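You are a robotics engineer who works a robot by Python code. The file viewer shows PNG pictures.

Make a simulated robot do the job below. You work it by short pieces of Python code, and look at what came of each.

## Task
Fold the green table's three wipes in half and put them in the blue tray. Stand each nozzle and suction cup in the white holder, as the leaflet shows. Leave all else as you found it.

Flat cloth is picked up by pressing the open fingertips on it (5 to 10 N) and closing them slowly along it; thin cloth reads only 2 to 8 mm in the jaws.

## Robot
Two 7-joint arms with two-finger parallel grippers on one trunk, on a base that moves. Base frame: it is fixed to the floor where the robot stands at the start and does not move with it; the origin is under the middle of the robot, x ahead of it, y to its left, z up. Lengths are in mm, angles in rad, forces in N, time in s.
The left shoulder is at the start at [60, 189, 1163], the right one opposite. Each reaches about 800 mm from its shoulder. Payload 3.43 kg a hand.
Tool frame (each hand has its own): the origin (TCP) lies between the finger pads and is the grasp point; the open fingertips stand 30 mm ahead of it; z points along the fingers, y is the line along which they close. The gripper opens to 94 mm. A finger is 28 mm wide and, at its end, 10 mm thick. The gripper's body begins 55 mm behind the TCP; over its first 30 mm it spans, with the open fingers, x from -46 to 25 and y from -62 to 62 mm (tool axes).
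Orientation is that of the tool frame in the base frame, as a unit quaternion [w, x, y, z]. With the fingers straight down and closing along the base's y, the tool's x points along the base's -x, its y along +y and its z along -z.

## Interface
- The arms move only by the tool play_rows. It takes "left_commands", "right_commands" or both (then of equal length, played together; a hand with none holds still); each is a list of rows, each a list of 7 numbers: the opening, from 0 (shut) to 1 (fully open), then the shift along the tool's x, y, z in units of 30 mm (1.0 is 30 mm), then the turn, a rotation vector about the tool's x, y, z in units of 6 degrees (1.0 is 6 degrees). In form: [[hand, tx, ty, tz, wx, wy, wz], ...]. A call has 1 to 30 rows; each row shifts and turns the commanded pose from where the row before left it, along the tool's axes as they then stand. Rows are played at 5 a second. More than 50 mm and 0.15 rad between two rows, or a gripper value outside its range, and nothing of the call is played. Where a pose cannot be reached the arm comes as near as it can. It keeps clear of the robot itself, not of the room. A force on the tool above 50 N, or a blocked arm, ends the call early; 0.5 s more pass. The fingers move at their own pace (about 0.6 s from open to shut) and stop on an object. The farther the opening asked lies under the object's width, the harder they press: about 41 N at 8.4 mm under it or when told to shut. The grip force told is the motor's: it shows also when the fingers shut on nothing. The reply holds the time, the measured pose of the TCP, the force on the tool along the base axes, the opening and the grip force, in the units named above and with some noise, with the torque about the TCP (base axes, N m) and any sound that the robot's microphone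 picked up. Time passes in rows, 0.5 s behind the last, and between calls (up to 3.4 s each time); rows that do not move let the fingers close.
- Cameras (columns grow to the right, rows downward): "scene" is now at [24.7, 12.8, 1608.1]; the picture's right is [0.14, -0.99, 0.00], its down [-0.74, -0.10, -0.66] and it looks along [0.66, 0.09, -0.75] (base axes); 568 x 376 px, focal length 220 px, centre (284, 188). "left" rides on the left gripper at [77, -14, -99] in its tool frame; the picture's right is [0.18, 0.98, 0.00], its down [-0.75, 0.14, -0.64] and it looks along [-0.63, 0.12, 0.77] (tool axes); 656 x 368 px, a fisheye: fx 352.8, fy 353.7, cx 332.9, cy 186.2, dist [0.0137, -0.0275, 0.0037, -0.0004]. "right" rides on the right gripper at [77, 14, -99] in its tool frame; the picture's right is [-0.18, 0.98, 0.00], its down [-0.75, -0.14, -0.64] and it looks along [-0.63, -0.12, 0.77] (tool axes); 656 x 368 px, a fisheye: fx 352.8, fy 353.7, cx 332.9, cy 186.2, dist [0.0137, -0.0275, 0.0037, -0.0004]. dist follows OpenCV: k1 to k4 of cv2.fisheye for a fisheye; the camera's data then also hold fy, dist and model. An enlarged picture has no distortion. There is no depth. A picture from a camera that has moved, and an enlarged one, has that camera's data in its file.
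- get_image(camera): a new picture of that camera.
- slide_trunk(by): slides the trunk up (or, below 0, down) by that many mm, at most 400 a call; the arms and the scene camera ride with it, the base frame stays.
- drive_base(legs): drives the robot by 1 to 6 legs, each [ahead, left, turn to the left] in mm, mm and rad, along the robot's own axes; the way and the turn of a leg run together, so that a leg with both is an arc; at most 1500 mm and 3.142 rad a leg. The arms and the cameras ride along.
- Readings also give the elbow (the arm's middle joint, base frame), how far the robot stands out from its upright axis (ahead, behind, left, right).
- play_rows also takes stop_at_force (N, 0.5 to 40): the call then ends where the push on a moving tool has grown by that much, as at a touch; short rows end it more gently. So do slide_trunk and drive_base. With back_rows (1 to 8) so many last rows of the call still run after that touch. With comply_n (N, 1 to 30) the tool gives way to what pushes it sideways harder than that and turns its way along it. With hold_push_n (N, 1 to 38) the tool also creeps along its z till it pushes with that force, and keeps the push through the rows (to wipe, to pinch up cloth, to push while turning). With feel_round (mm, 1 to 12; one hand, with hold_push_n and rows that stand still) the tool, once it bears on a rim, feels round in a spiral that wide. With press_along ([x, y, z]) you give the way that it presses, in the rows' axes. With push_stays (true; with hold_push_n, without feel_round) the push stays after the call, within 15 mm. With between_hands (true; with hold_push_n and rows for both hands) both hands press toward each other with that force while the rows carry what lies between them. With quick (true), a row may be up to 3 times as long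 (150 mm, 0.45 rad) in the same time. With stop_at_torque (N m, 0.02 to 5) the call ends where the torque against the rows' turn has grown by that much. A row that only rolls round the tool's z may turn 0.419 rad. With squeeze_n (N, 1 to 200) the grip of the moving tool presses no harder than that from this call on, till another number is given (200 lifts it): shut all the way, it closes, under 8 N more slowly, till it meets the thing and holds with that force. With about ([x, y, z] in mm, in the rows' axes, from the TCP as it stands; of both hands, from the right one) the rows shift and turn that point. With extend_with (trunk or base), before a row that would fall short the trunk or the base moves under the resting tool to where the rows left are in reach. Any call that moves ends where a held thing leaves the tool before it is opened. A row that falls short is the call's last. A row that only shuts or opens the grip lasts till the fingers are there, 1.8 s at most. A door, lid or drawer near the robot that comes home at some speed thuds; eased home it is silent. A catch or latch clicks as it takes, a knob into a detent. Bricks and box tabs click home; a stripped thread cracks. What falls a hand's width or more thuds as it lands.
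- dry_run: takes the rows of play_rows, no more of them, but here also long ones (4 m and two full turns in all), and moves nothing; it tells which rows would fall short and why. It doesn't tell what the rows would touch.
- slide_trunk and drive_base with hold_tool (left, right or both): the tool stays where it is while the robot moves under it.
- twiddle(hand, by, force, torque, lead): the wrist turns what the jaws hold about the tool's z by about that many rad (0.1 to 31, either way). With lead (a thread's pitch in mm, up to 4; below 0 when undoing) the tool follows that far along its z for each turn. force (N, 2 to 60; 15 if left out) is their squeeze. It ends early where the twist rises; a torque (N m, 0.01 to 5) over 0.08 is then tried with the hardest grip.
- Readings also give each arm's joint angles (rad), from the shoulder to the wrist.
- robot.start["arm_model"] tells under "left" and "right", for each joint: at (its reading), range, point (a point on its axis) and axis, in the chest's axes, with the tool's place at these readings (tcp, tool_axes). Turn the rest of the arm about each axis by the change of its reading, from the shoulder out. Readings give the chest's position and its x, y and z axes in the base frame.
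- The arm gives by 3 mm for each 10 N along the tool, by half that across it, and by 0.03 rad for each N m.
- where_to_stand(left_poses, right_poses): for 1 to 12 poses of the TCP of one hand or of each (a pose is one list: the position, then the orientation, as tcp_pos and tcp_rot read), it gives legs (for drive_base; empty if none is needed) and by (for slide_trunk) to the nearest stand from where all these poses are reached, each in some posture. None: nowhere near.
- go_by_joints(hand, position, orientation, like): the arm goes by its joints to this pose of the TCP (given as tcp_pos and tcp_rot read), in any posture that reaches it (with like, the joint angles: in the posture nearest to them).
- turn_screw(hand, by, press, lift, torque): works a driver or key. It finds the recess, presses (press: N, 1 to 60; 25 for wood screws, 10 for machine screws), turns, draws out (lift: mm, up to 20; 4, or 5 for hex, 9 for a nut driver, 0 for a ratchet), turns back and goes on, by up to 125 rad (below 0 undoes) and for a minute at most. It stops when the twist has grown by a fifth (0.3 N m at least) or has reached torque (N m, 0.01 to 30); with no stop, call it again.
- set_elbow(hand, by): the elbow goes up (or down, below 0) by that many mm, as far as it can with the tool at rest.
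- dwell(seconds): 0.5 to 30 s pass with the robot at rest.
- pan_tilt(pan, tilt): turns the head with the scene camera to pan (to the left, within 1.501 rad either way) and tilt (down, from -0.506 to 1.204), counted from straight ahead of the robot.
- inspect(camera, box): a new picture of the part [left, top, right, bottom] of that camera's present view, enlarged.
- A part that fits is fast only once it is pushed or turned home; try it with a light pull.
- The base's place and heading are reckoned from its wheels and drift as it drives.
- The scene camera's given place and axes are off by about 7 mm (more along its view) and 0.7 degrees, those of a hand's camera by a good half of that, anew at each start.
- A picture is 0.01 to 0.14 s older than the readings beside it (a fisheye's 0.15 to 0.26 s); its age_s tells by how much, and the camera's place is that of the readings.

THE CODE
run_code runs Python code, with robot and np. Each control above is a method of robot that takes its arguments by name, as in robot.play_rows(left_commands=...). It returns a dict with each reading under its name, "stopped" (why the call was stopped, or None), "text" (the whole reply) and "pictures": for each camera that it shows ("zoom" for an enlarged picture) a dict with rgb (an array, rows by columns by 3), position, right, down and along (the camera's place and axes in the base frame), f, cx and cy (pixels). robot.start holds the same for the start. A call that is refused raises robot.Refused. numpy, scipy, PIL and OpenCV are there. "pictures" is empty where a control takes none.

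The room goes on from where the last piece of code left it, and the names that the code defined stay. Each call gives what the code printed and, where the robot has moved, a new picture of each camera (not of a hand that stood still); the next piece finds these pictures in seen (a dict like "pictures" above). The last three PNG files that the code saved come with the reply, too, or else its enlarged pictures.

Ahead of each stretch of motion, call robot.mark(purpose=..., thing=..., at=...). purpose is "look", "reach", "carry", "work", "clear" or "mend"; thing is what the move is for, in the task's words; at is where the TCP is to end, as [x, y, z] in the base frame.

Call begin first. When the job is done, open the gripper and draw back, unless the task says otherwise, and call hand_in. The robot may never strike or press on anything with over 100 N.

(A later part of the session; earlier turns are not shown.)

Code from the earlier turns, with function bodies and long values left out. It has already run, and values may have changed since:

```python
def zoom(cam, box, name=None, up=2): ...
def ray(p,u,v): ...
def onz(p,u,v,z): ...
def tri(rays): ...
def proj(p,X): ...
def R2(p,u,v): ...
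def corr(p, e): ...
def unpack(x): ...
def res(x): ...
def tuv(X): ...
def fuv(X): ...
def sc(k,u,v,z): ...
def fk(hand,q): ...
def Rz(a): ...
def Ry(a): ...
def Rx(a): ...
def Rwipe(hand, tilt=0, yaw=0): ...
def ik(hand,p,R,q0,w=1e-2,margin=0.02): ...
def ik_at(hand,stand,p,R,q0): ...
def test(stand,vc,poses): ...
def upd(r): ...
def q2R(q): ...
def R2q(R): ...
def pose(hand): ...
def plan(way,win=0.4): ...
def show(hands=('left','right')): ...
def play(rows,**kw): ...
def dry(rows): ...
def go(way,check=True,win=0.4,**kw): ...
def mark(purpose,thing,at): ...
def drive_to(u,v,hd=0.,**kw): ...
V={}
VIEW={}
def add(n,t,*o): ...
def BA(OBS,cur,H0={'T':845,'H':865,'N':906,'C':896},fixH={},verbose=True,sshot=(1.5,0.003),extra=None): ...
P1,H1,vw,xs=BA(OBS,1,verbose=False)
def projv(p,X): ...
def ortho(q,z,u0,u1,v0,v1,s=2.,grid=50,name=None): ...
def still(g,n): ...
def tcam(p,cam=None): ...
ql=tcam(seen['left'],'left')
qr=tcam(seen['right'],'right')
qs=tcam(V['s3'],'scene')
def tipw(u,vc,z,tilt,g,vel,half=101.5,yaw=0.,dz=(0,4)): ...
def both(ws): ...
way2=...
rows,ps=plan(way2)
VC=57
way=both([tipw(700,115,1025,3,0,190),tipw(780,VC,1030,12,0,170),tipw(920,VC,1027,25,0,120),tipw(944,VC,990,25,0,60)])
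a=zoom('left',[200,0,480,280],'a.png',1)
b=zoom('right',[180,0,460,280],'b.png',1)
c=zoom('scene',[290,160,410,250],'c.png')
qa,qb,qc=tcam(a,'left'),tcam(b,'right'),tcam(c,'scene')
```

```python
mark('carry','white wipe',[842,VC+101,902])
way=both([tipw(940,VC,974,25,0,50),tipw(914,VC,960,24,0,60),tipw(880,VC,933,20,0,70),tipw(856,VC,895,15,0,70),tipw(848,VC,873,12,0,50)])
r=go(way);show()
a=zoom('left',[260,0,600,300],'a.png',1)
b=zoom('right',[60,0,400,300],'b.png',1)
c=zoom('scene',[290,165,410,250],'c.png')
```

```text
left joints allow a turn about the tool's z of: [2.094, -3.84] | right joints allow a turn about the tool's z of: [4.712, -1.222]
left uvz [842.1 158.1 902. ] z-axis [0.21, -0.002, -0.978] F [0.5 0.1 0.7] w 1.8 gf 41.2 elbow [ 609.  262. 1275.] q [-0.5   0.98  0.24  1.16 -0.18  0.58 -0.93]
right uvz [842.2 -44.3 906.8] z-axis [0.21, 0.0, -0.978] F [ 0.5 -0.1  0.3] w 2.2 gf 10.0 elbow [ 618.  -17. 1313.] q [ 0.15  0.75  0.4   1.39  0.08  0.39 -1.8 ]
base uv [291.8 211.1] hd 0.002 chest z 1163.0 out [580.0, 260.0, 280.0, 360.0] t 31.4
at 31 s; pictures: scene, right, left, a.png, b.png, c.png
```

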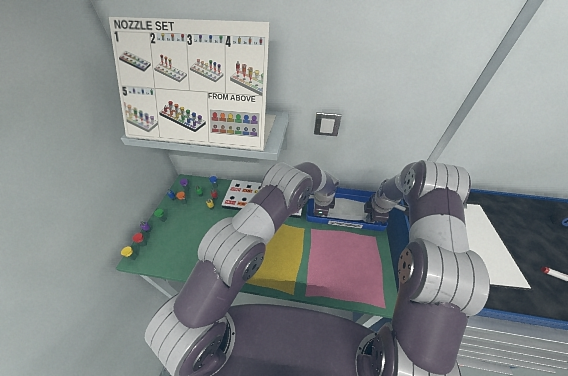

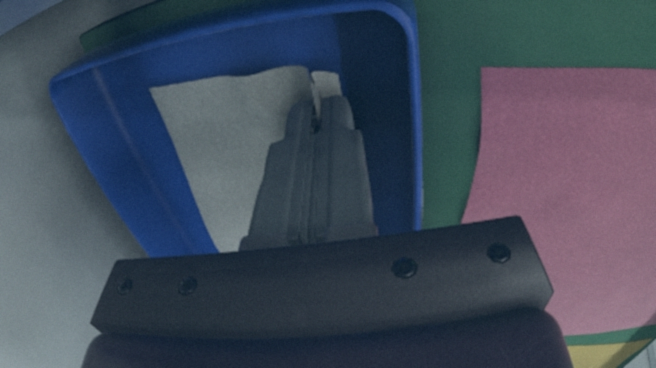

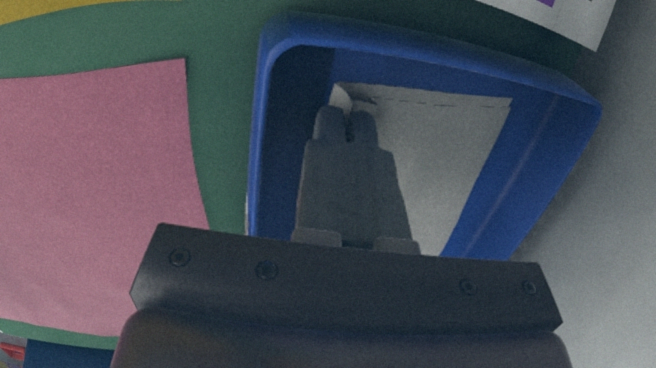

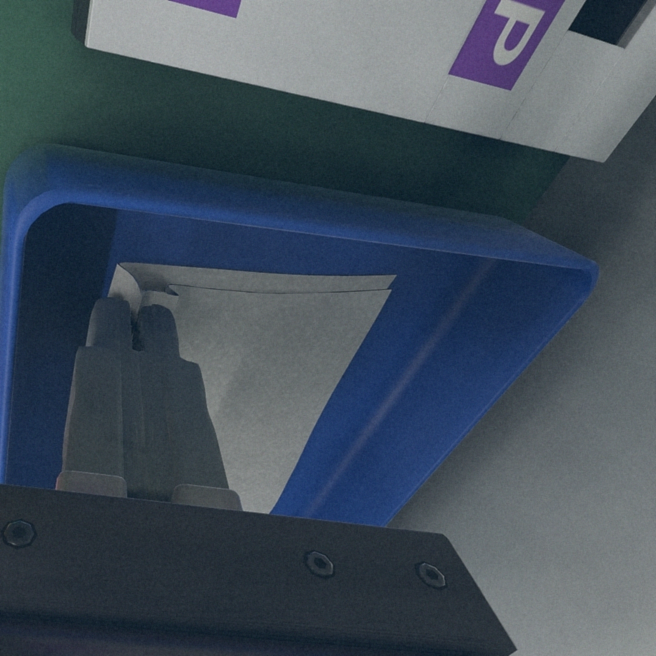

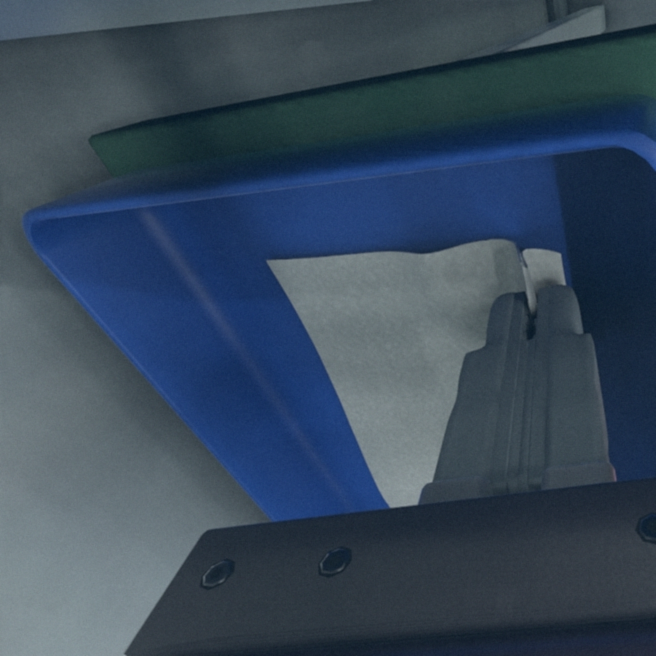

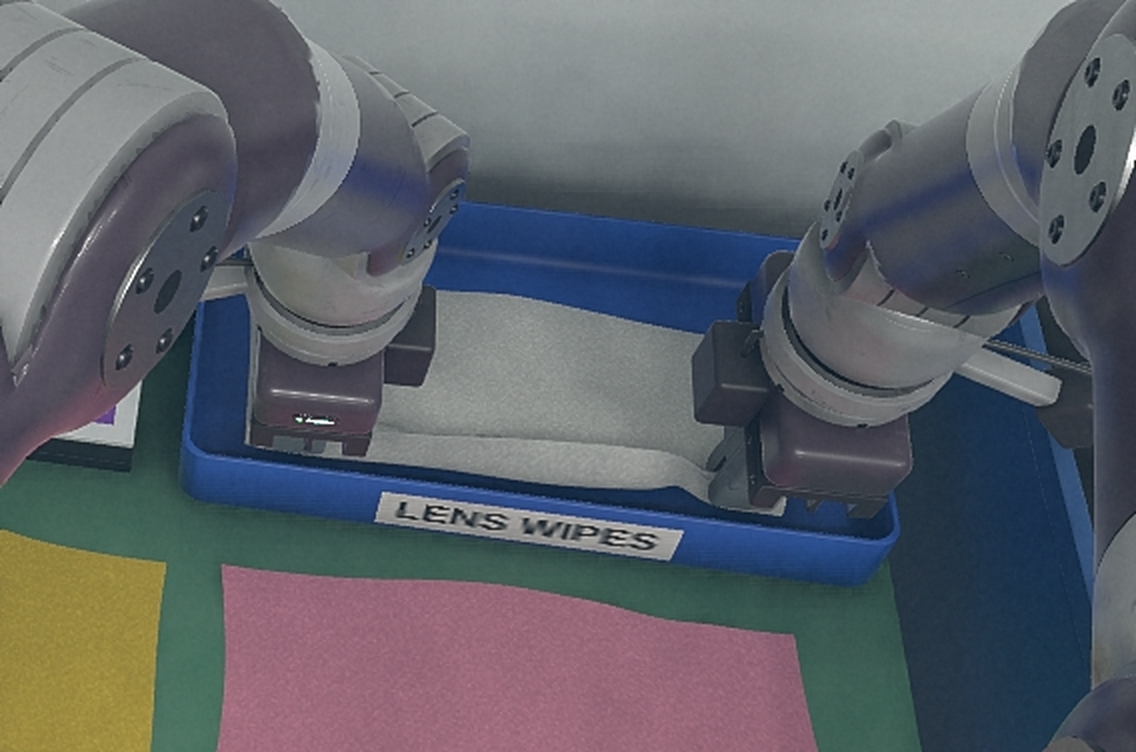

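```python
qa,qb,qc=tcam(a,'left'),tcam(b,'right'),tcam(c,'scene')
print('L free',onz(qa,397,275,863),onz(qa,391,290,863),'bulge',onz(qa,120,263,865))
print('R free',onz(qb,266,260,867),'bulge',onz(qb,560,252,869))
print('S free',onz(qc,250,147,864),onz(qc,340,165,864),'base',onz(qc,280,242,864),[onz(qc,280,221,z) for z in (880,890)])
a=zoom('left',[310,65,400,155],'a.png',1)
b=zoom('right',[265,45,355,135],'b.png',1)
```

```text
L free [945.49 182.86 863.  ] [946.67 177.12 863.  ] bulge [843.69 179.62 865.  ]
R free [941.87 -71.58 867.  ] bulge [840.64 -66.18 869.  ]
S free [950.52  60.67 864.  ] [939.49 -25.76 864.  ] base [840.17  37.33 864.  ] [array([852.11,  40.07, 880.  ]), array([844.74,  42.59, 890.  ])]
at 31 s; pictures: a.png, b.png
```

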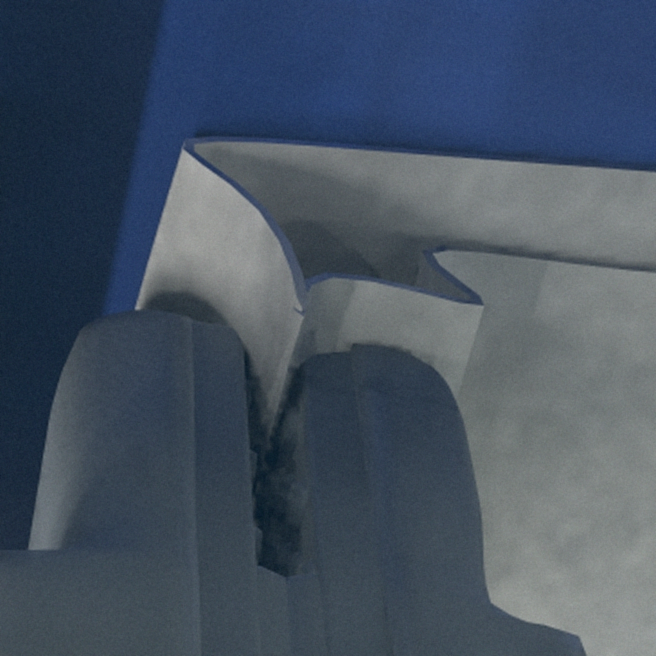

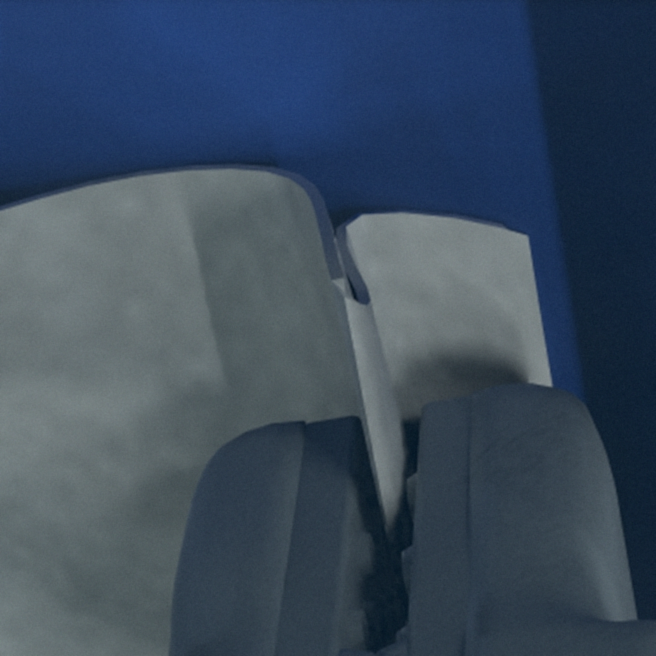

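```python
ql=tcam(seen['left'],'left');qr=tcam(seen['right'],'right')
print('rim inner L',[onz(ql,u,v,902).round(1) for u,v in [(254,225),(258,150),(263,90)]],'R',[onz(qr,u,v,906).round(1) for u,v in [(415,220),(415,150),(413,80)]])
way=both([tipw(836,VC,876,9,0,30)])
r=go(way);show()
a=zoom('left',[230,40,530,240],'a.png',1)
b=zoom('right',[130,20,430,220],'b.png',1)
c=zoom('scene',[290,165,410,250],'c.png')
```

```text
rim inner L [array([809.3, 132.3, 902. ]), array([809.4, 169.6, 902. ]), array([809.6, 192. , 902. ])] R [array([810.8, -22. , 906. ]), array([810., -54., 906.]), array([809.3, -78.2, 906. ])]
left joints allow a turn about the tool's z of: [1.92, -3.84] | right joints allow a turn about the tool's z of: [4.712, -1.222]
left uvz [831.6 158.9 905.2] z-axis [0.152, -0.001, -0.988] F [ 0.5 -0.1 -0.1] w 1.8 gf 41.1 elbow [ 609.  262. 1278.] q [-0.5   0.97  0.23  1.16 -0.12  0.65 -0.99]
right uvz [830.7 -44.5 909. ] z-axis [0.158, -0.002, -0.987] F [ 0.6  0.2 -0.3] w 2.2 gf 10.8 elbow [ 616.  -16. 1317.] q [ 0.15  0.74  0.4   1.4   0.05  0.44 -1.76]
base uv [291.8 211.1] hd 0.002 chest z 1163.0 out [580.0, 260.0, 280.0, 360.0] t 32.7
at 33 s; pictures: scene, right, left, a.png, b.png, c.png
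```

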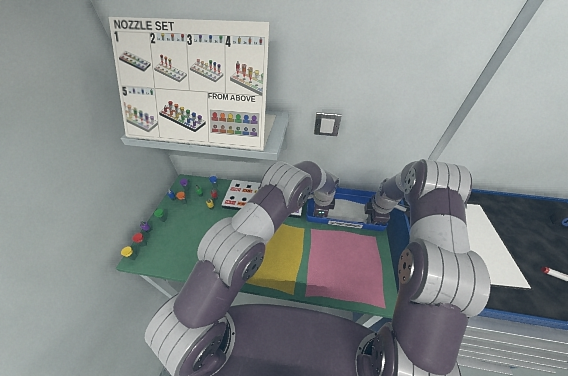

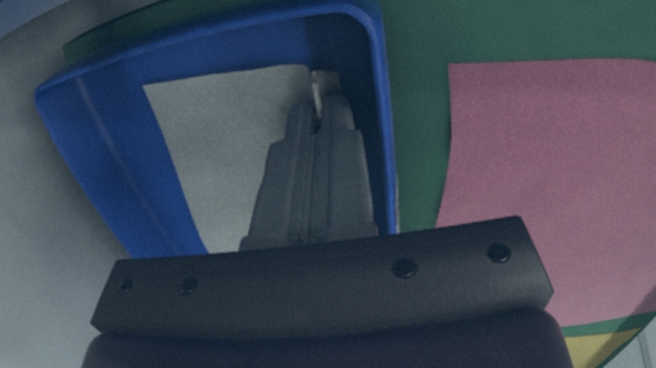

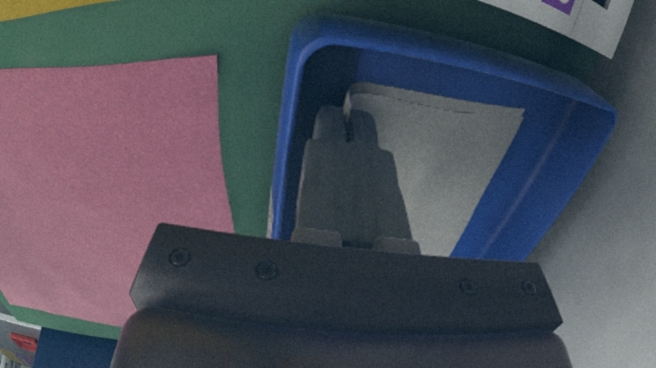

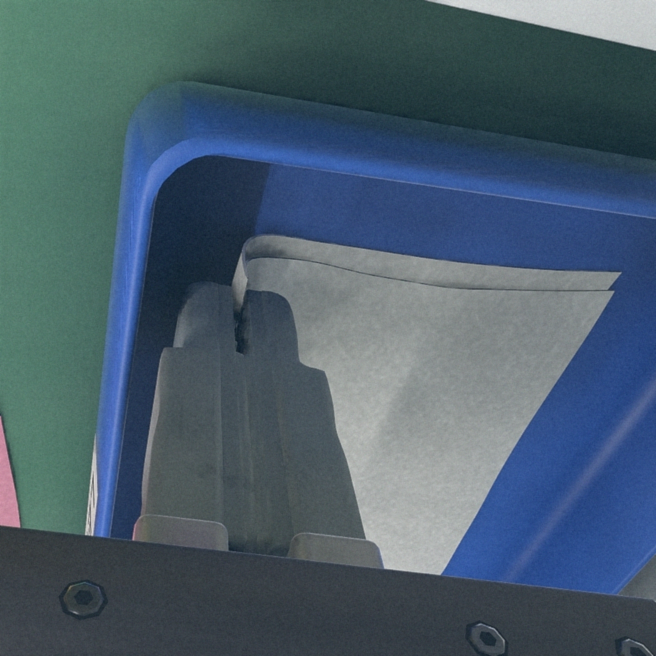

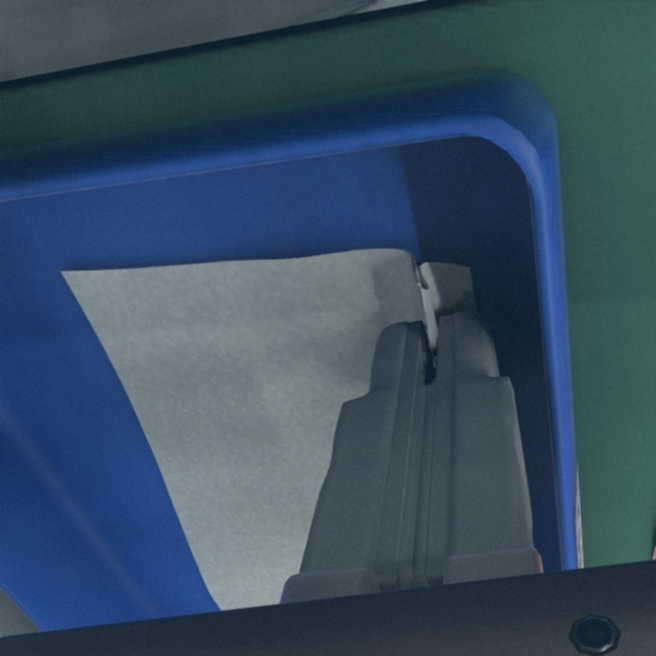

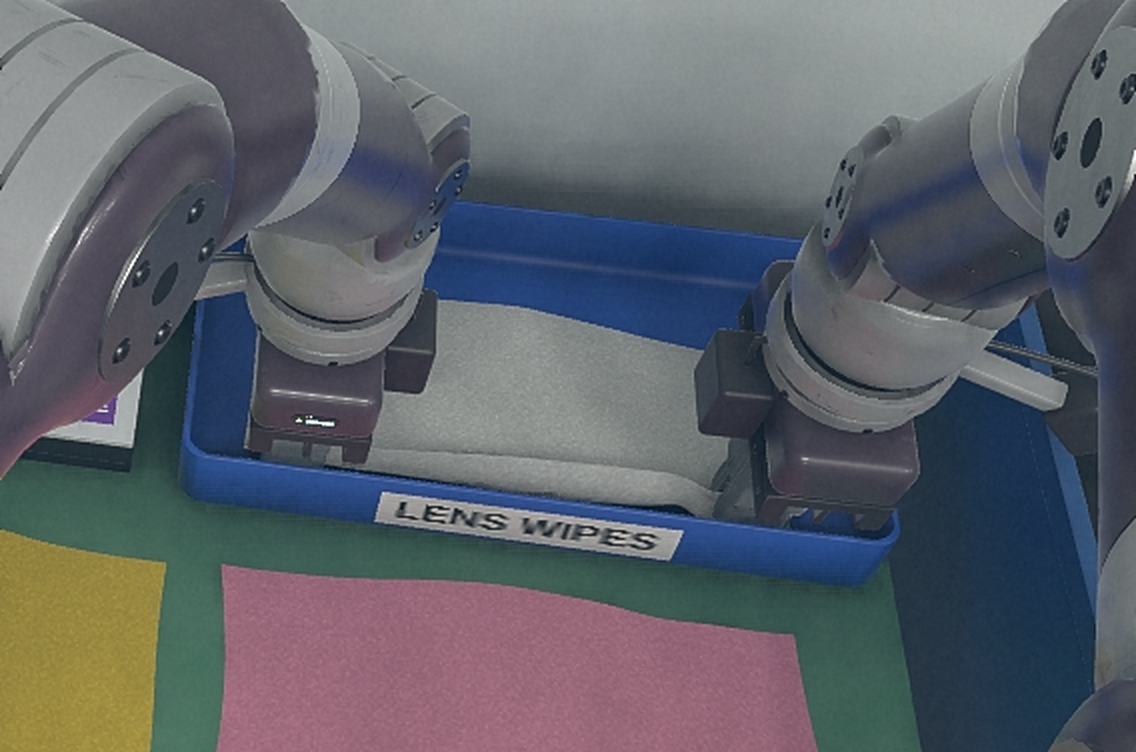

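```python
mark('clear','white wipe',[825,VC+101,990])
g=14/94
r=play({'left':still(g,2),'right':still(g,2)})
way=both([tipw(835,VC,912,8,g,70),tipw(825,VC,960,5,30/94,110)])
r=go(way);show()
a=zoom('left',[230,0,530,240],'a.png',1)
b=zoom('right',[130,0,430,220],'b.png',1)
c=zoom('scene',[290,165,410,250],'c.png')
```

```text
left joints allow a turn about the tool's z of: [1.92, -3.84] | right joints allow a turn about the tool's z of: [4.712, -1.222]
left joints allow a turn about the tool's z of: [1.92, -4.014] | right joints allow a turn about the tool's z of: [4.712, -1.222]
left uvz [821.5 158.2 989.8] z-axis [0.088, 0.001, -0.996] F [ 0.5  0.4 -0.2] w 30.8 gf 0.1 elbow [ 591.  273. 1327.] q [-0.5   0.83  0.17  1.2  -0.06  0.86 -1.04]
right uvz [823.  -44.7 994.2] z-axis [0.086, -0.003, -0.996] F [ 0.3 -0.1 -0.3] w 30.8 gf 0.1 elbow [ 588.  -12. 1364.] q [ 0.15  0.6   0.31  1.43  0.02  0.71 -1.72]
base uv [291.8 211.1] hd 0.002 chest z 1163.0 out [570.0, 260.0, 280.0, 360.0] t 35.4
at 35 s; pictures: scene, right, left, a.png, b.png, c.png
```

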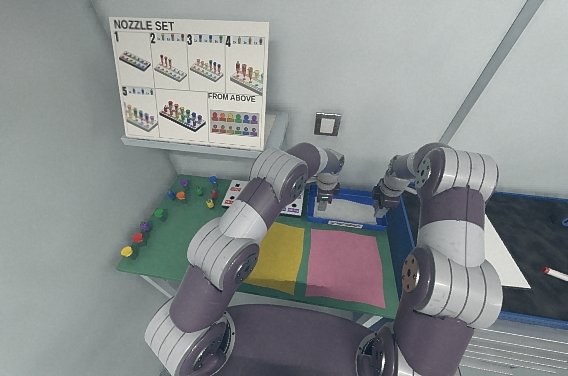

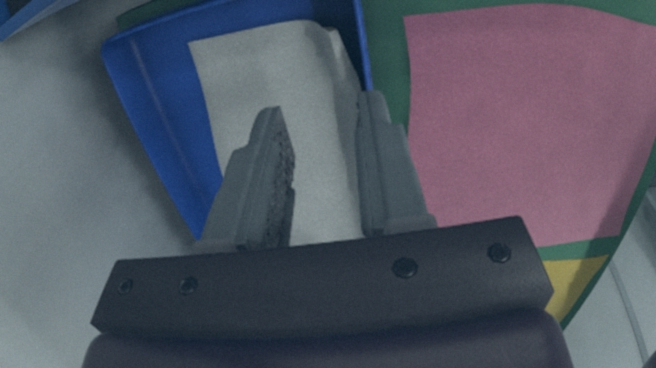

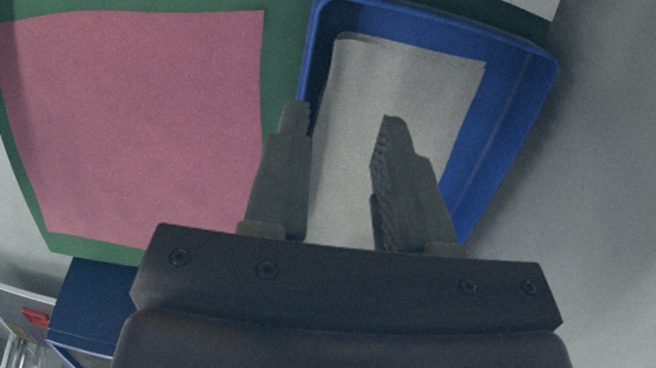

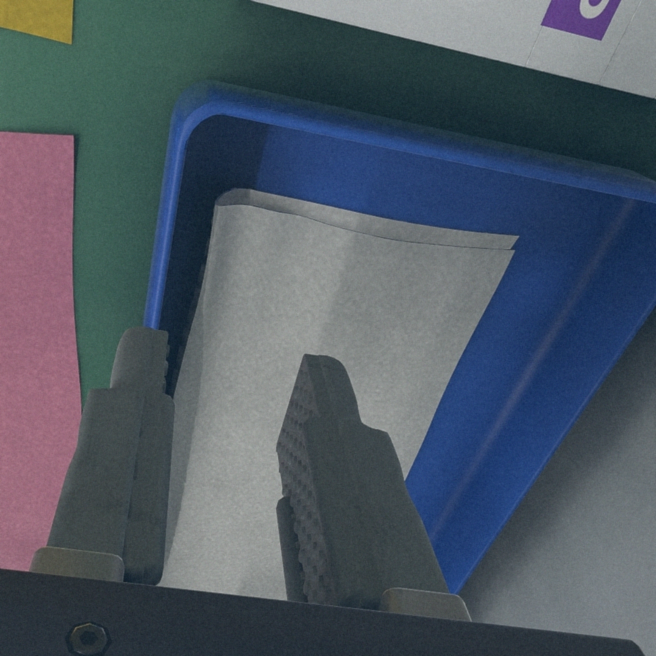

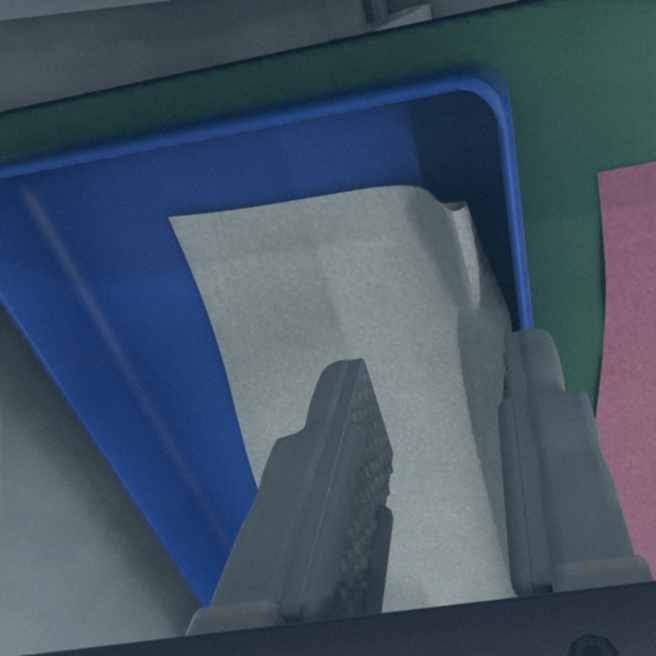

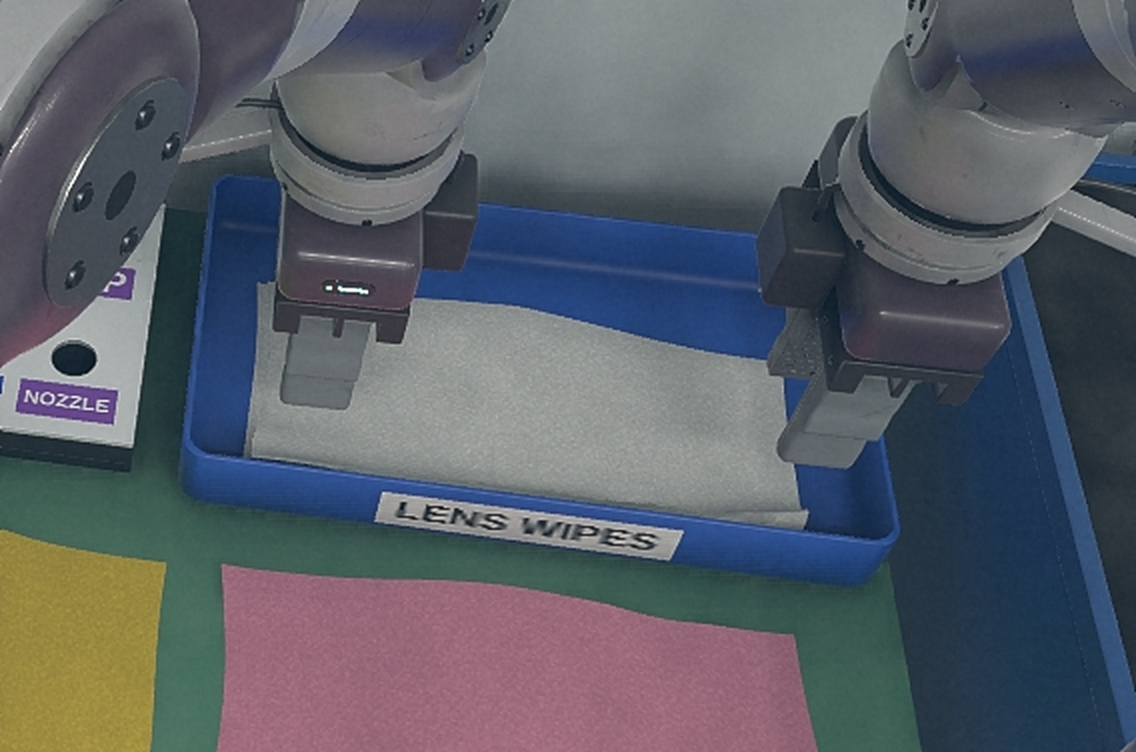

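```python
OP=52/94
yaw=-0.067;cy=np.array([657.3,341.]);HALF=100.
mark('reach','yellow wipe',[664,441,890])
way=both([tipw(705,85,950,0,OP,190),tipw(662,300,935,0,OP,190,HALF,yaw),tipw(cy[0],cy[1],905,0,OP,120,HALF,yaw)])
r=go(way);show()
a=zoom('scene',[205,205,325,310],'a.png')
```

```text
left joints allow a turn about the tool's z of: [1.222, -4.712] | right joints allow a turn about the tool's z of: [3.84, -2.094]
left uvz [665.1 441.4 935.2] z-axis [-0.004, 0.001, -1.0] F [0.2 0.3 0.1] w 51.8 gf 0.1 elbow [ 551.  426. 1389.] q [ 0.12  0.36  0.53  1.95 -0.    0.31 -1.76]
right uvz [650.8 241.  940.2] z-axis [-0.002, 0.001, -1.0] F [ 0.3 -0.2 -0.3] w 51.9 gf 0.1 elbow [ 529.  152. 1374.] q [-0.63  0.44  0.51  1.74  0.    0.45 -0.87]
base uv [291.8 211.1] hd 0.002 chest z 1166.6 out [420.0, 260.0, 330.0, 280.0] t 39.3
at 39 s; pictures: scene, right, left, a.png
```

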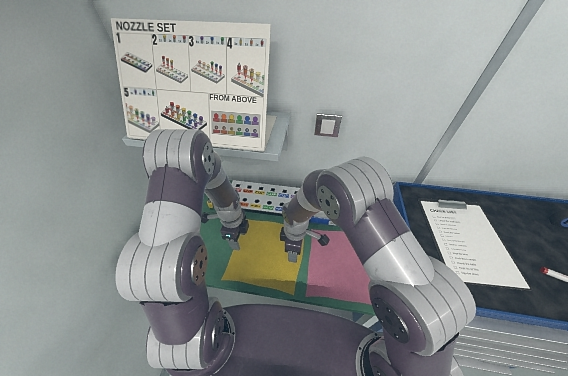

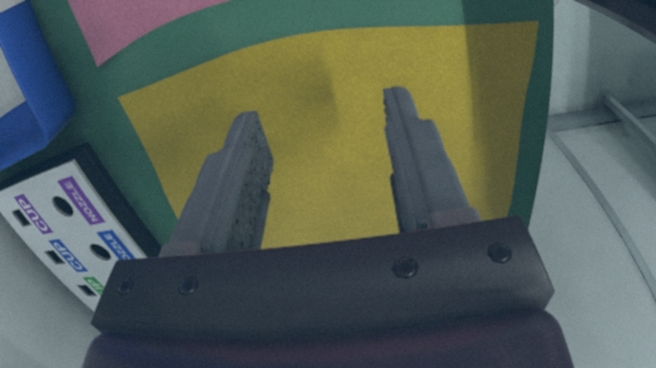

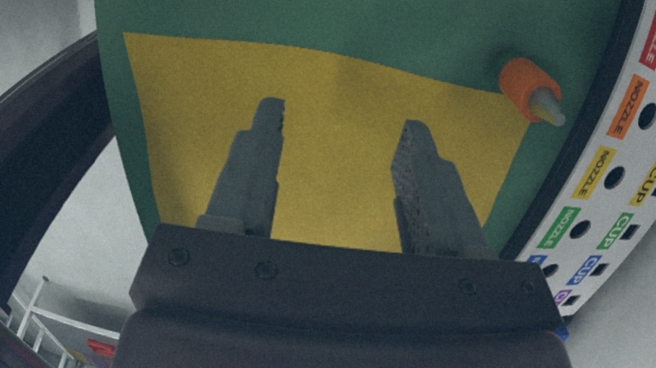

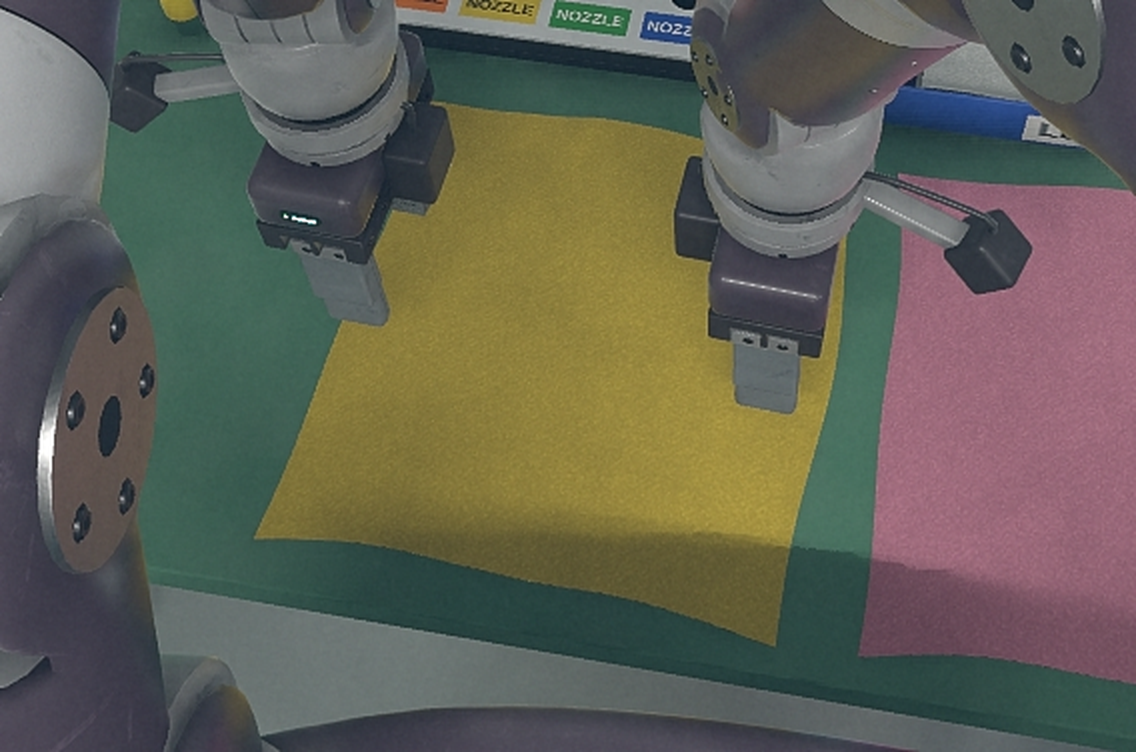

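```python
ql=tcam(seen['left'],'left');qr=tcam(seen['right'],'right')
print('L',onz(ql,123,32,860),onz(ql,536,99,860),'edge',onz(ql,350,57,860))
print('R',onz(qr,539,21,864),onz(qr,118,97,864),'edge',onz(qr,310,32,864))
ortho(tcam(V['s6'],'scene'),861,500,820,-100,330,2.5,name='a.png');
```

```text
L [538.05 472.64 860.  ] [785.56 457.68 860.  ] edge [667.82 462.52 860.  ]
R [529.15 224.47 864.  ] [772.89 209.25 864.  ] edge [651.02 210.33 864.  ]
at 39 s; pictures: a.png
```

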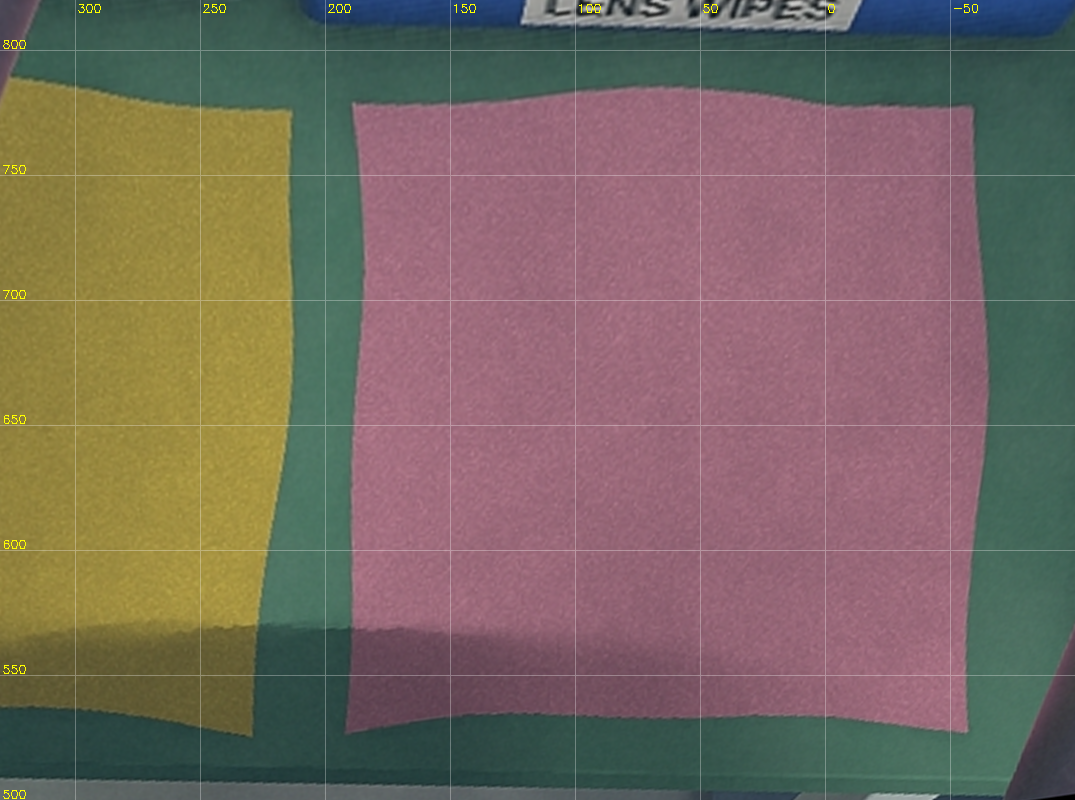

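```python
def pinch(c,half,yaw,thing):
    r=go(both([tipw(c[0],c[1],865,0,OP,80,half,yaw)]))
    mark('work',thing,[c[0],c[1]+half,890])
    rows=still(OP,4)+[[float(g),0,0,0,0,0,0] for g in np.linspace(OP,0,11)[1:]]+still(0,1)
    r=play({'left':rows,'right':rows},hold_push_n=7)
    show()
cy=np.array([657.8,337.]);HALF=101.5;yaw=-0.057
pinch(cy,HALF,yaw,'yellow wipe')
a=zoom('left',[300,70,400,170],'a.png',1)
b=zoom('right',[270,50,370,150],'b.png',1)
c=zoom('scene',[205,205,325,310],'c.png')
```

```text
left joints allow a turn about the tool's z of: [1.222, -4.712] | right joints allow a turn about the tool's z of: [3.84, -2.094]
left joints allow a turn about the tool's z of: [1.222, -4.712] | right joints allow a turn about the tool's z of: [3.84, -2.094]
left uvz [662.1 437.8 890.2] z-axis [-0.003, -0.0, -1.0] F [-2.4  1.5  9.1] w 1.9 gf 40.9 elbow [ 579.  427. 1355.] q [ 0.11  0.47  0.59  1.89 -0.    0.18 -1.74]
right uvz [652.9 236.4 894.3] z-axis [0.008, 0.004, -1.0] F [1.7 0.5 6.3] w 6.5 gf 8.8 elbow [ 549.  163. 1342.] q [-0.62  0.55  0.56  1.69 -0.    0.34 -0.89]
base uv [291.8 211.1] hd 0.002 chest z 1166.7 out [420.0, 260.0, 330.0, 280.0] t 48.8
at 49 s; pictures: scene, right, left, a.png, b.png, c.png
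```

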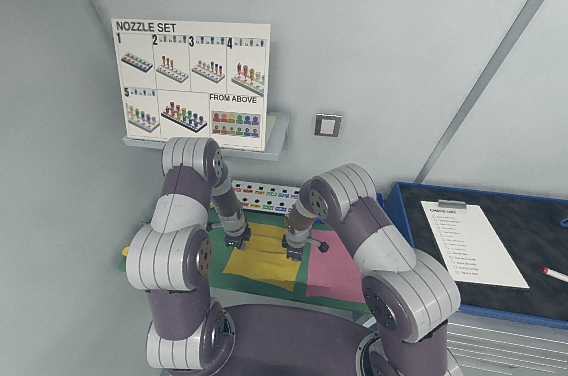

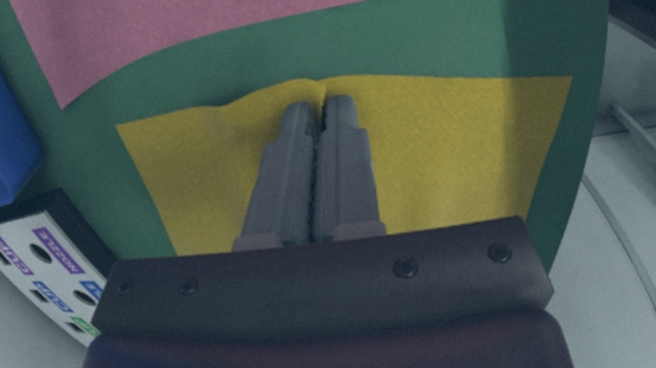

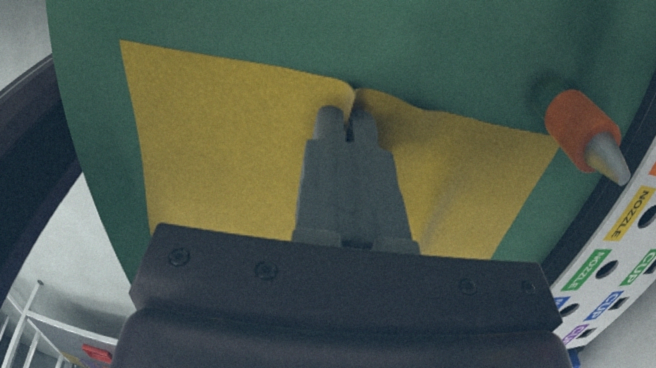

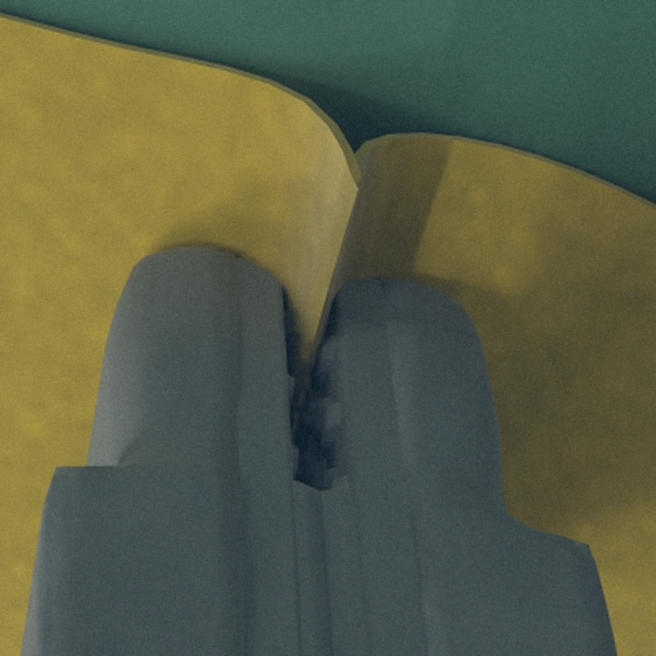

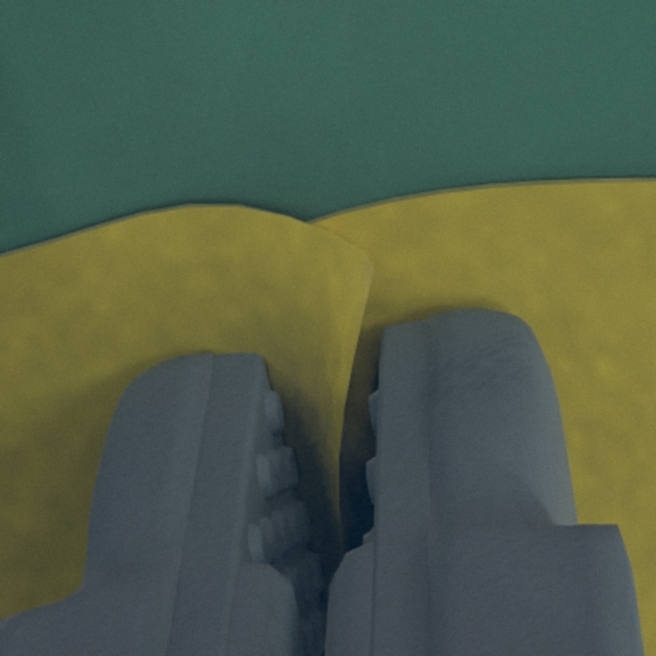

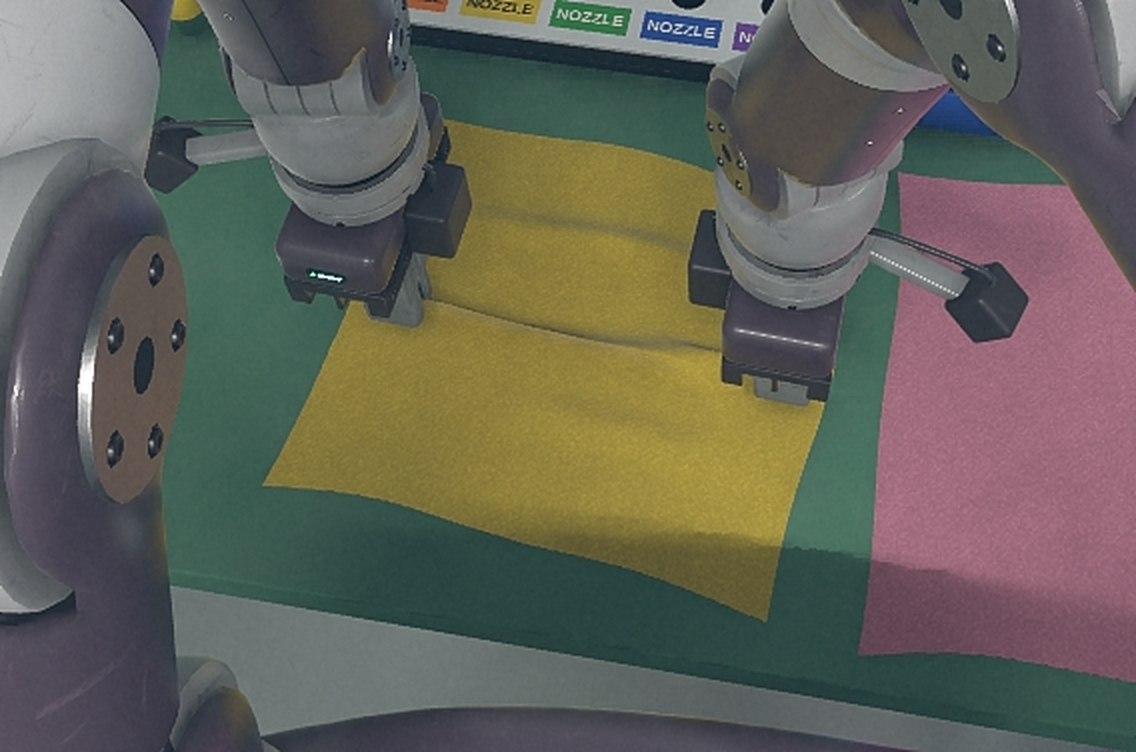

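```python
ql=tcam(seen['left'],'left');qr=tcam(seen['right'],'right')
print('L',onz(ql,121,41,860),onz(ql,562,138,860))
print('R',onz(qr,572,76,864),onz(qr,116,125,864))
mark('work','yellow wipe',[670,400,1050])
way=both([tipw(657.8,333,872,0,0,35,HALF,yaw),tipw(657.8,318,910,0,0,70,HALF,yaw),tipw(670,280,1020,2,0,110,HALF,yaw/2)])
r=go(way);show()
a=zoom('left',[230,0,470,240],'a.png',1)
b=zoom('right',[200,0,440,240],'b.png',1)
c=zoom('scene',[205,170,345,290],'c.png')
```

```text
L [561.99 476.88 860.  ] [775.95 453.6  860.  ]
R [539.72 229.84 864.  ] [747.45 206.55 864.  ]
left joints allow a turn about the tool's z of: [1.396, -4.538] | right joints allow a turn about the tool's z of: [4.014, -1.92]
left uvz [ 671.9  381.6 1047.4] z-axis [0.044, -0.002, -0.999] F [ 0.5  0.4 -0.6] w 1.9 gf 40.9 elbow [ 473.  394. 1450.] q [-0.07  0.1   0.38  2.02 -0.    0.59 -1.54]
right uvz [ 667.5  178.4 1051.4] z-axis [0.023, -0.003, -1.0] F [ 0.4 -0.1 -0.5] w 1.9 gf 40.8 elbow [ 479.   87. 1439.] q [-0.46  0.17  0.4   1.86 -0.02  0.7  -1.07]
base uv [291.8 211.1] hd 0.002 chest z 1166.6 out [430.0, 260.0, 270.0, 280.0] t 52.0
at 53 s; pictures: scene, right, left, a.png, b.png, c.png
```

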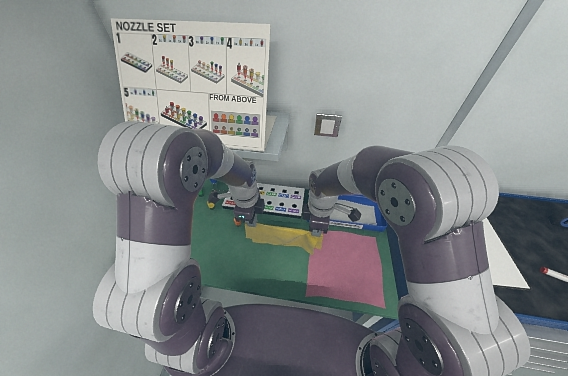

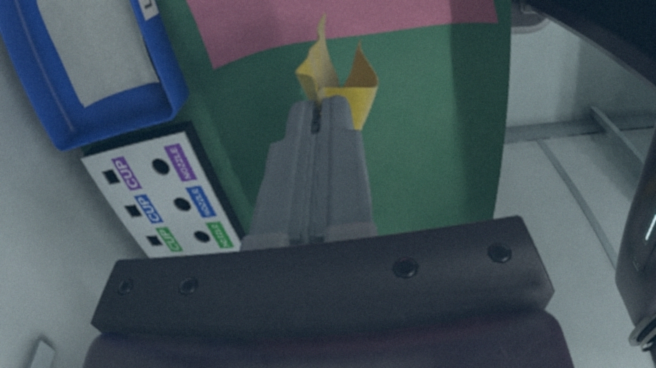

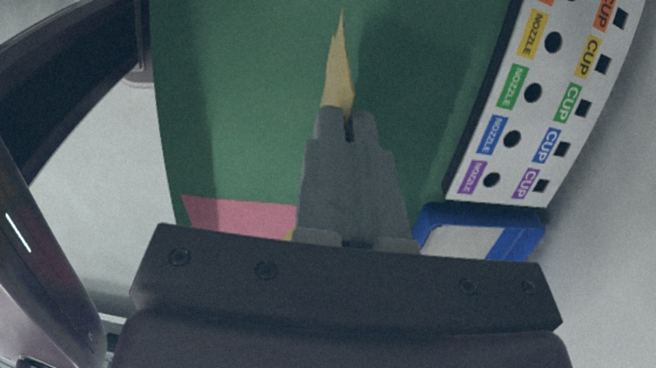

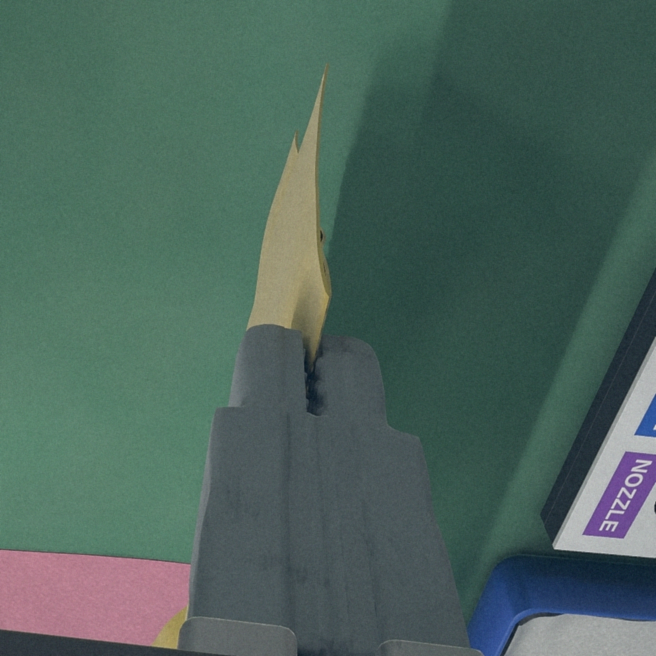

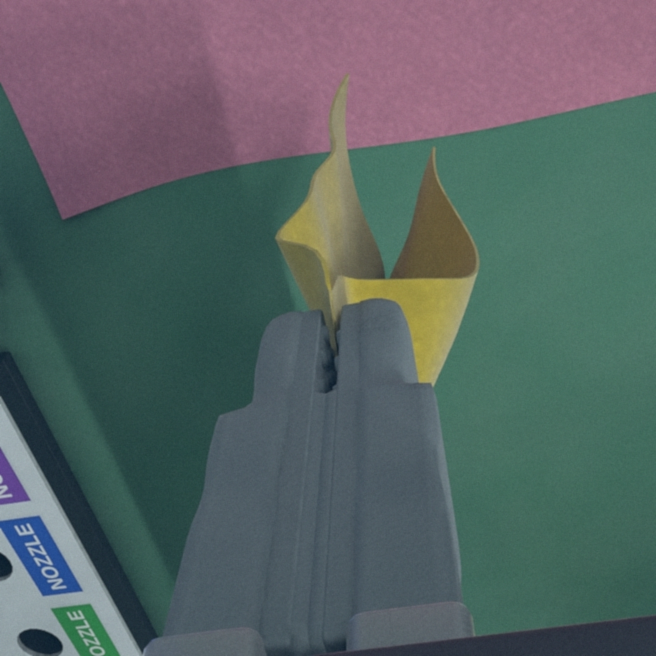

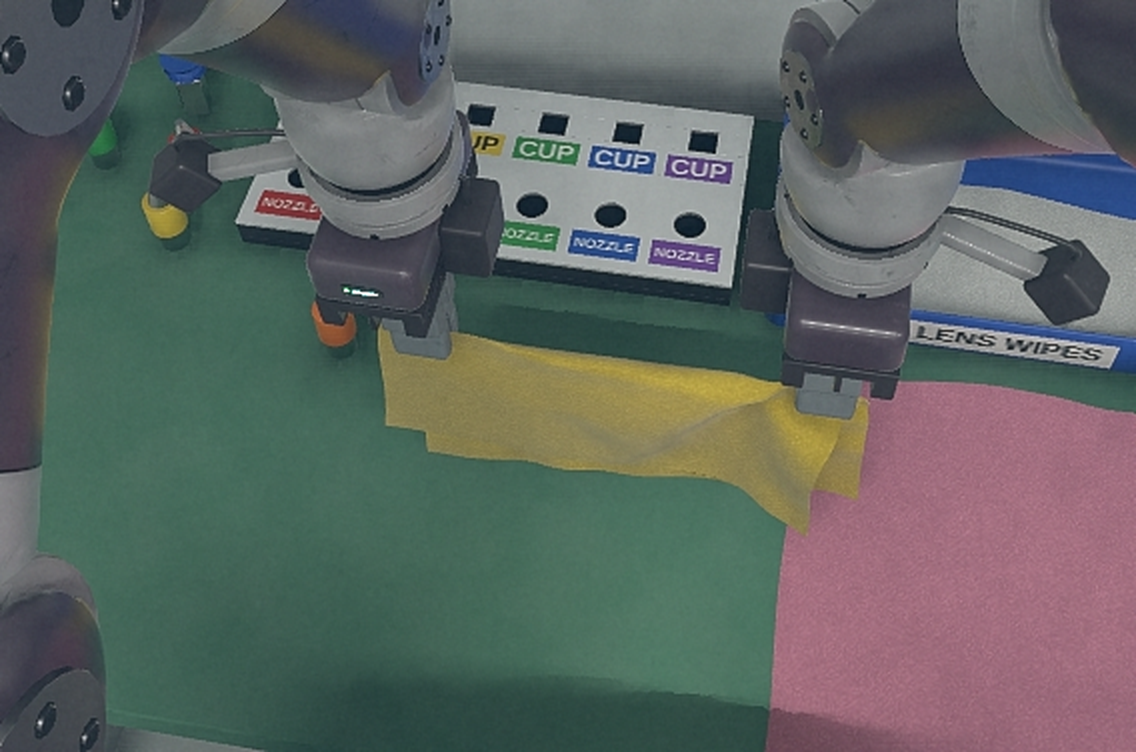

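```python
qa,qb,qc=tcam(a,'left'),tcam(b,'right'),tcam(c,'scene')
print('L far',tri([ray(qa,326,66),ray(qc,193,212.5)]),'near',tri([ray(qa,296,131),ray(qc,213.5,225.5)]))
print('R far',tri([ray(qb,347,75),ray(qc,428.5,249)]),'near',tri([ray(qb,434,148),ray(qc,403,266.5)]))
c=zoom('scene',[240,205,335,268],'c.png')
```

```text
L far (array([679.44, 418.44, 914.43]), [3.1, 3.1]) near (array([676.64, 396.35, 894.26]), [2.8, 2.8])
R far (array([666.96, 151.9 , 917.89]), [0.8, 0.8]) near (array([648.6 , 177.36, 905.4 ]), [1.1, 1.1])
at 53 s; pictures: c.png
```

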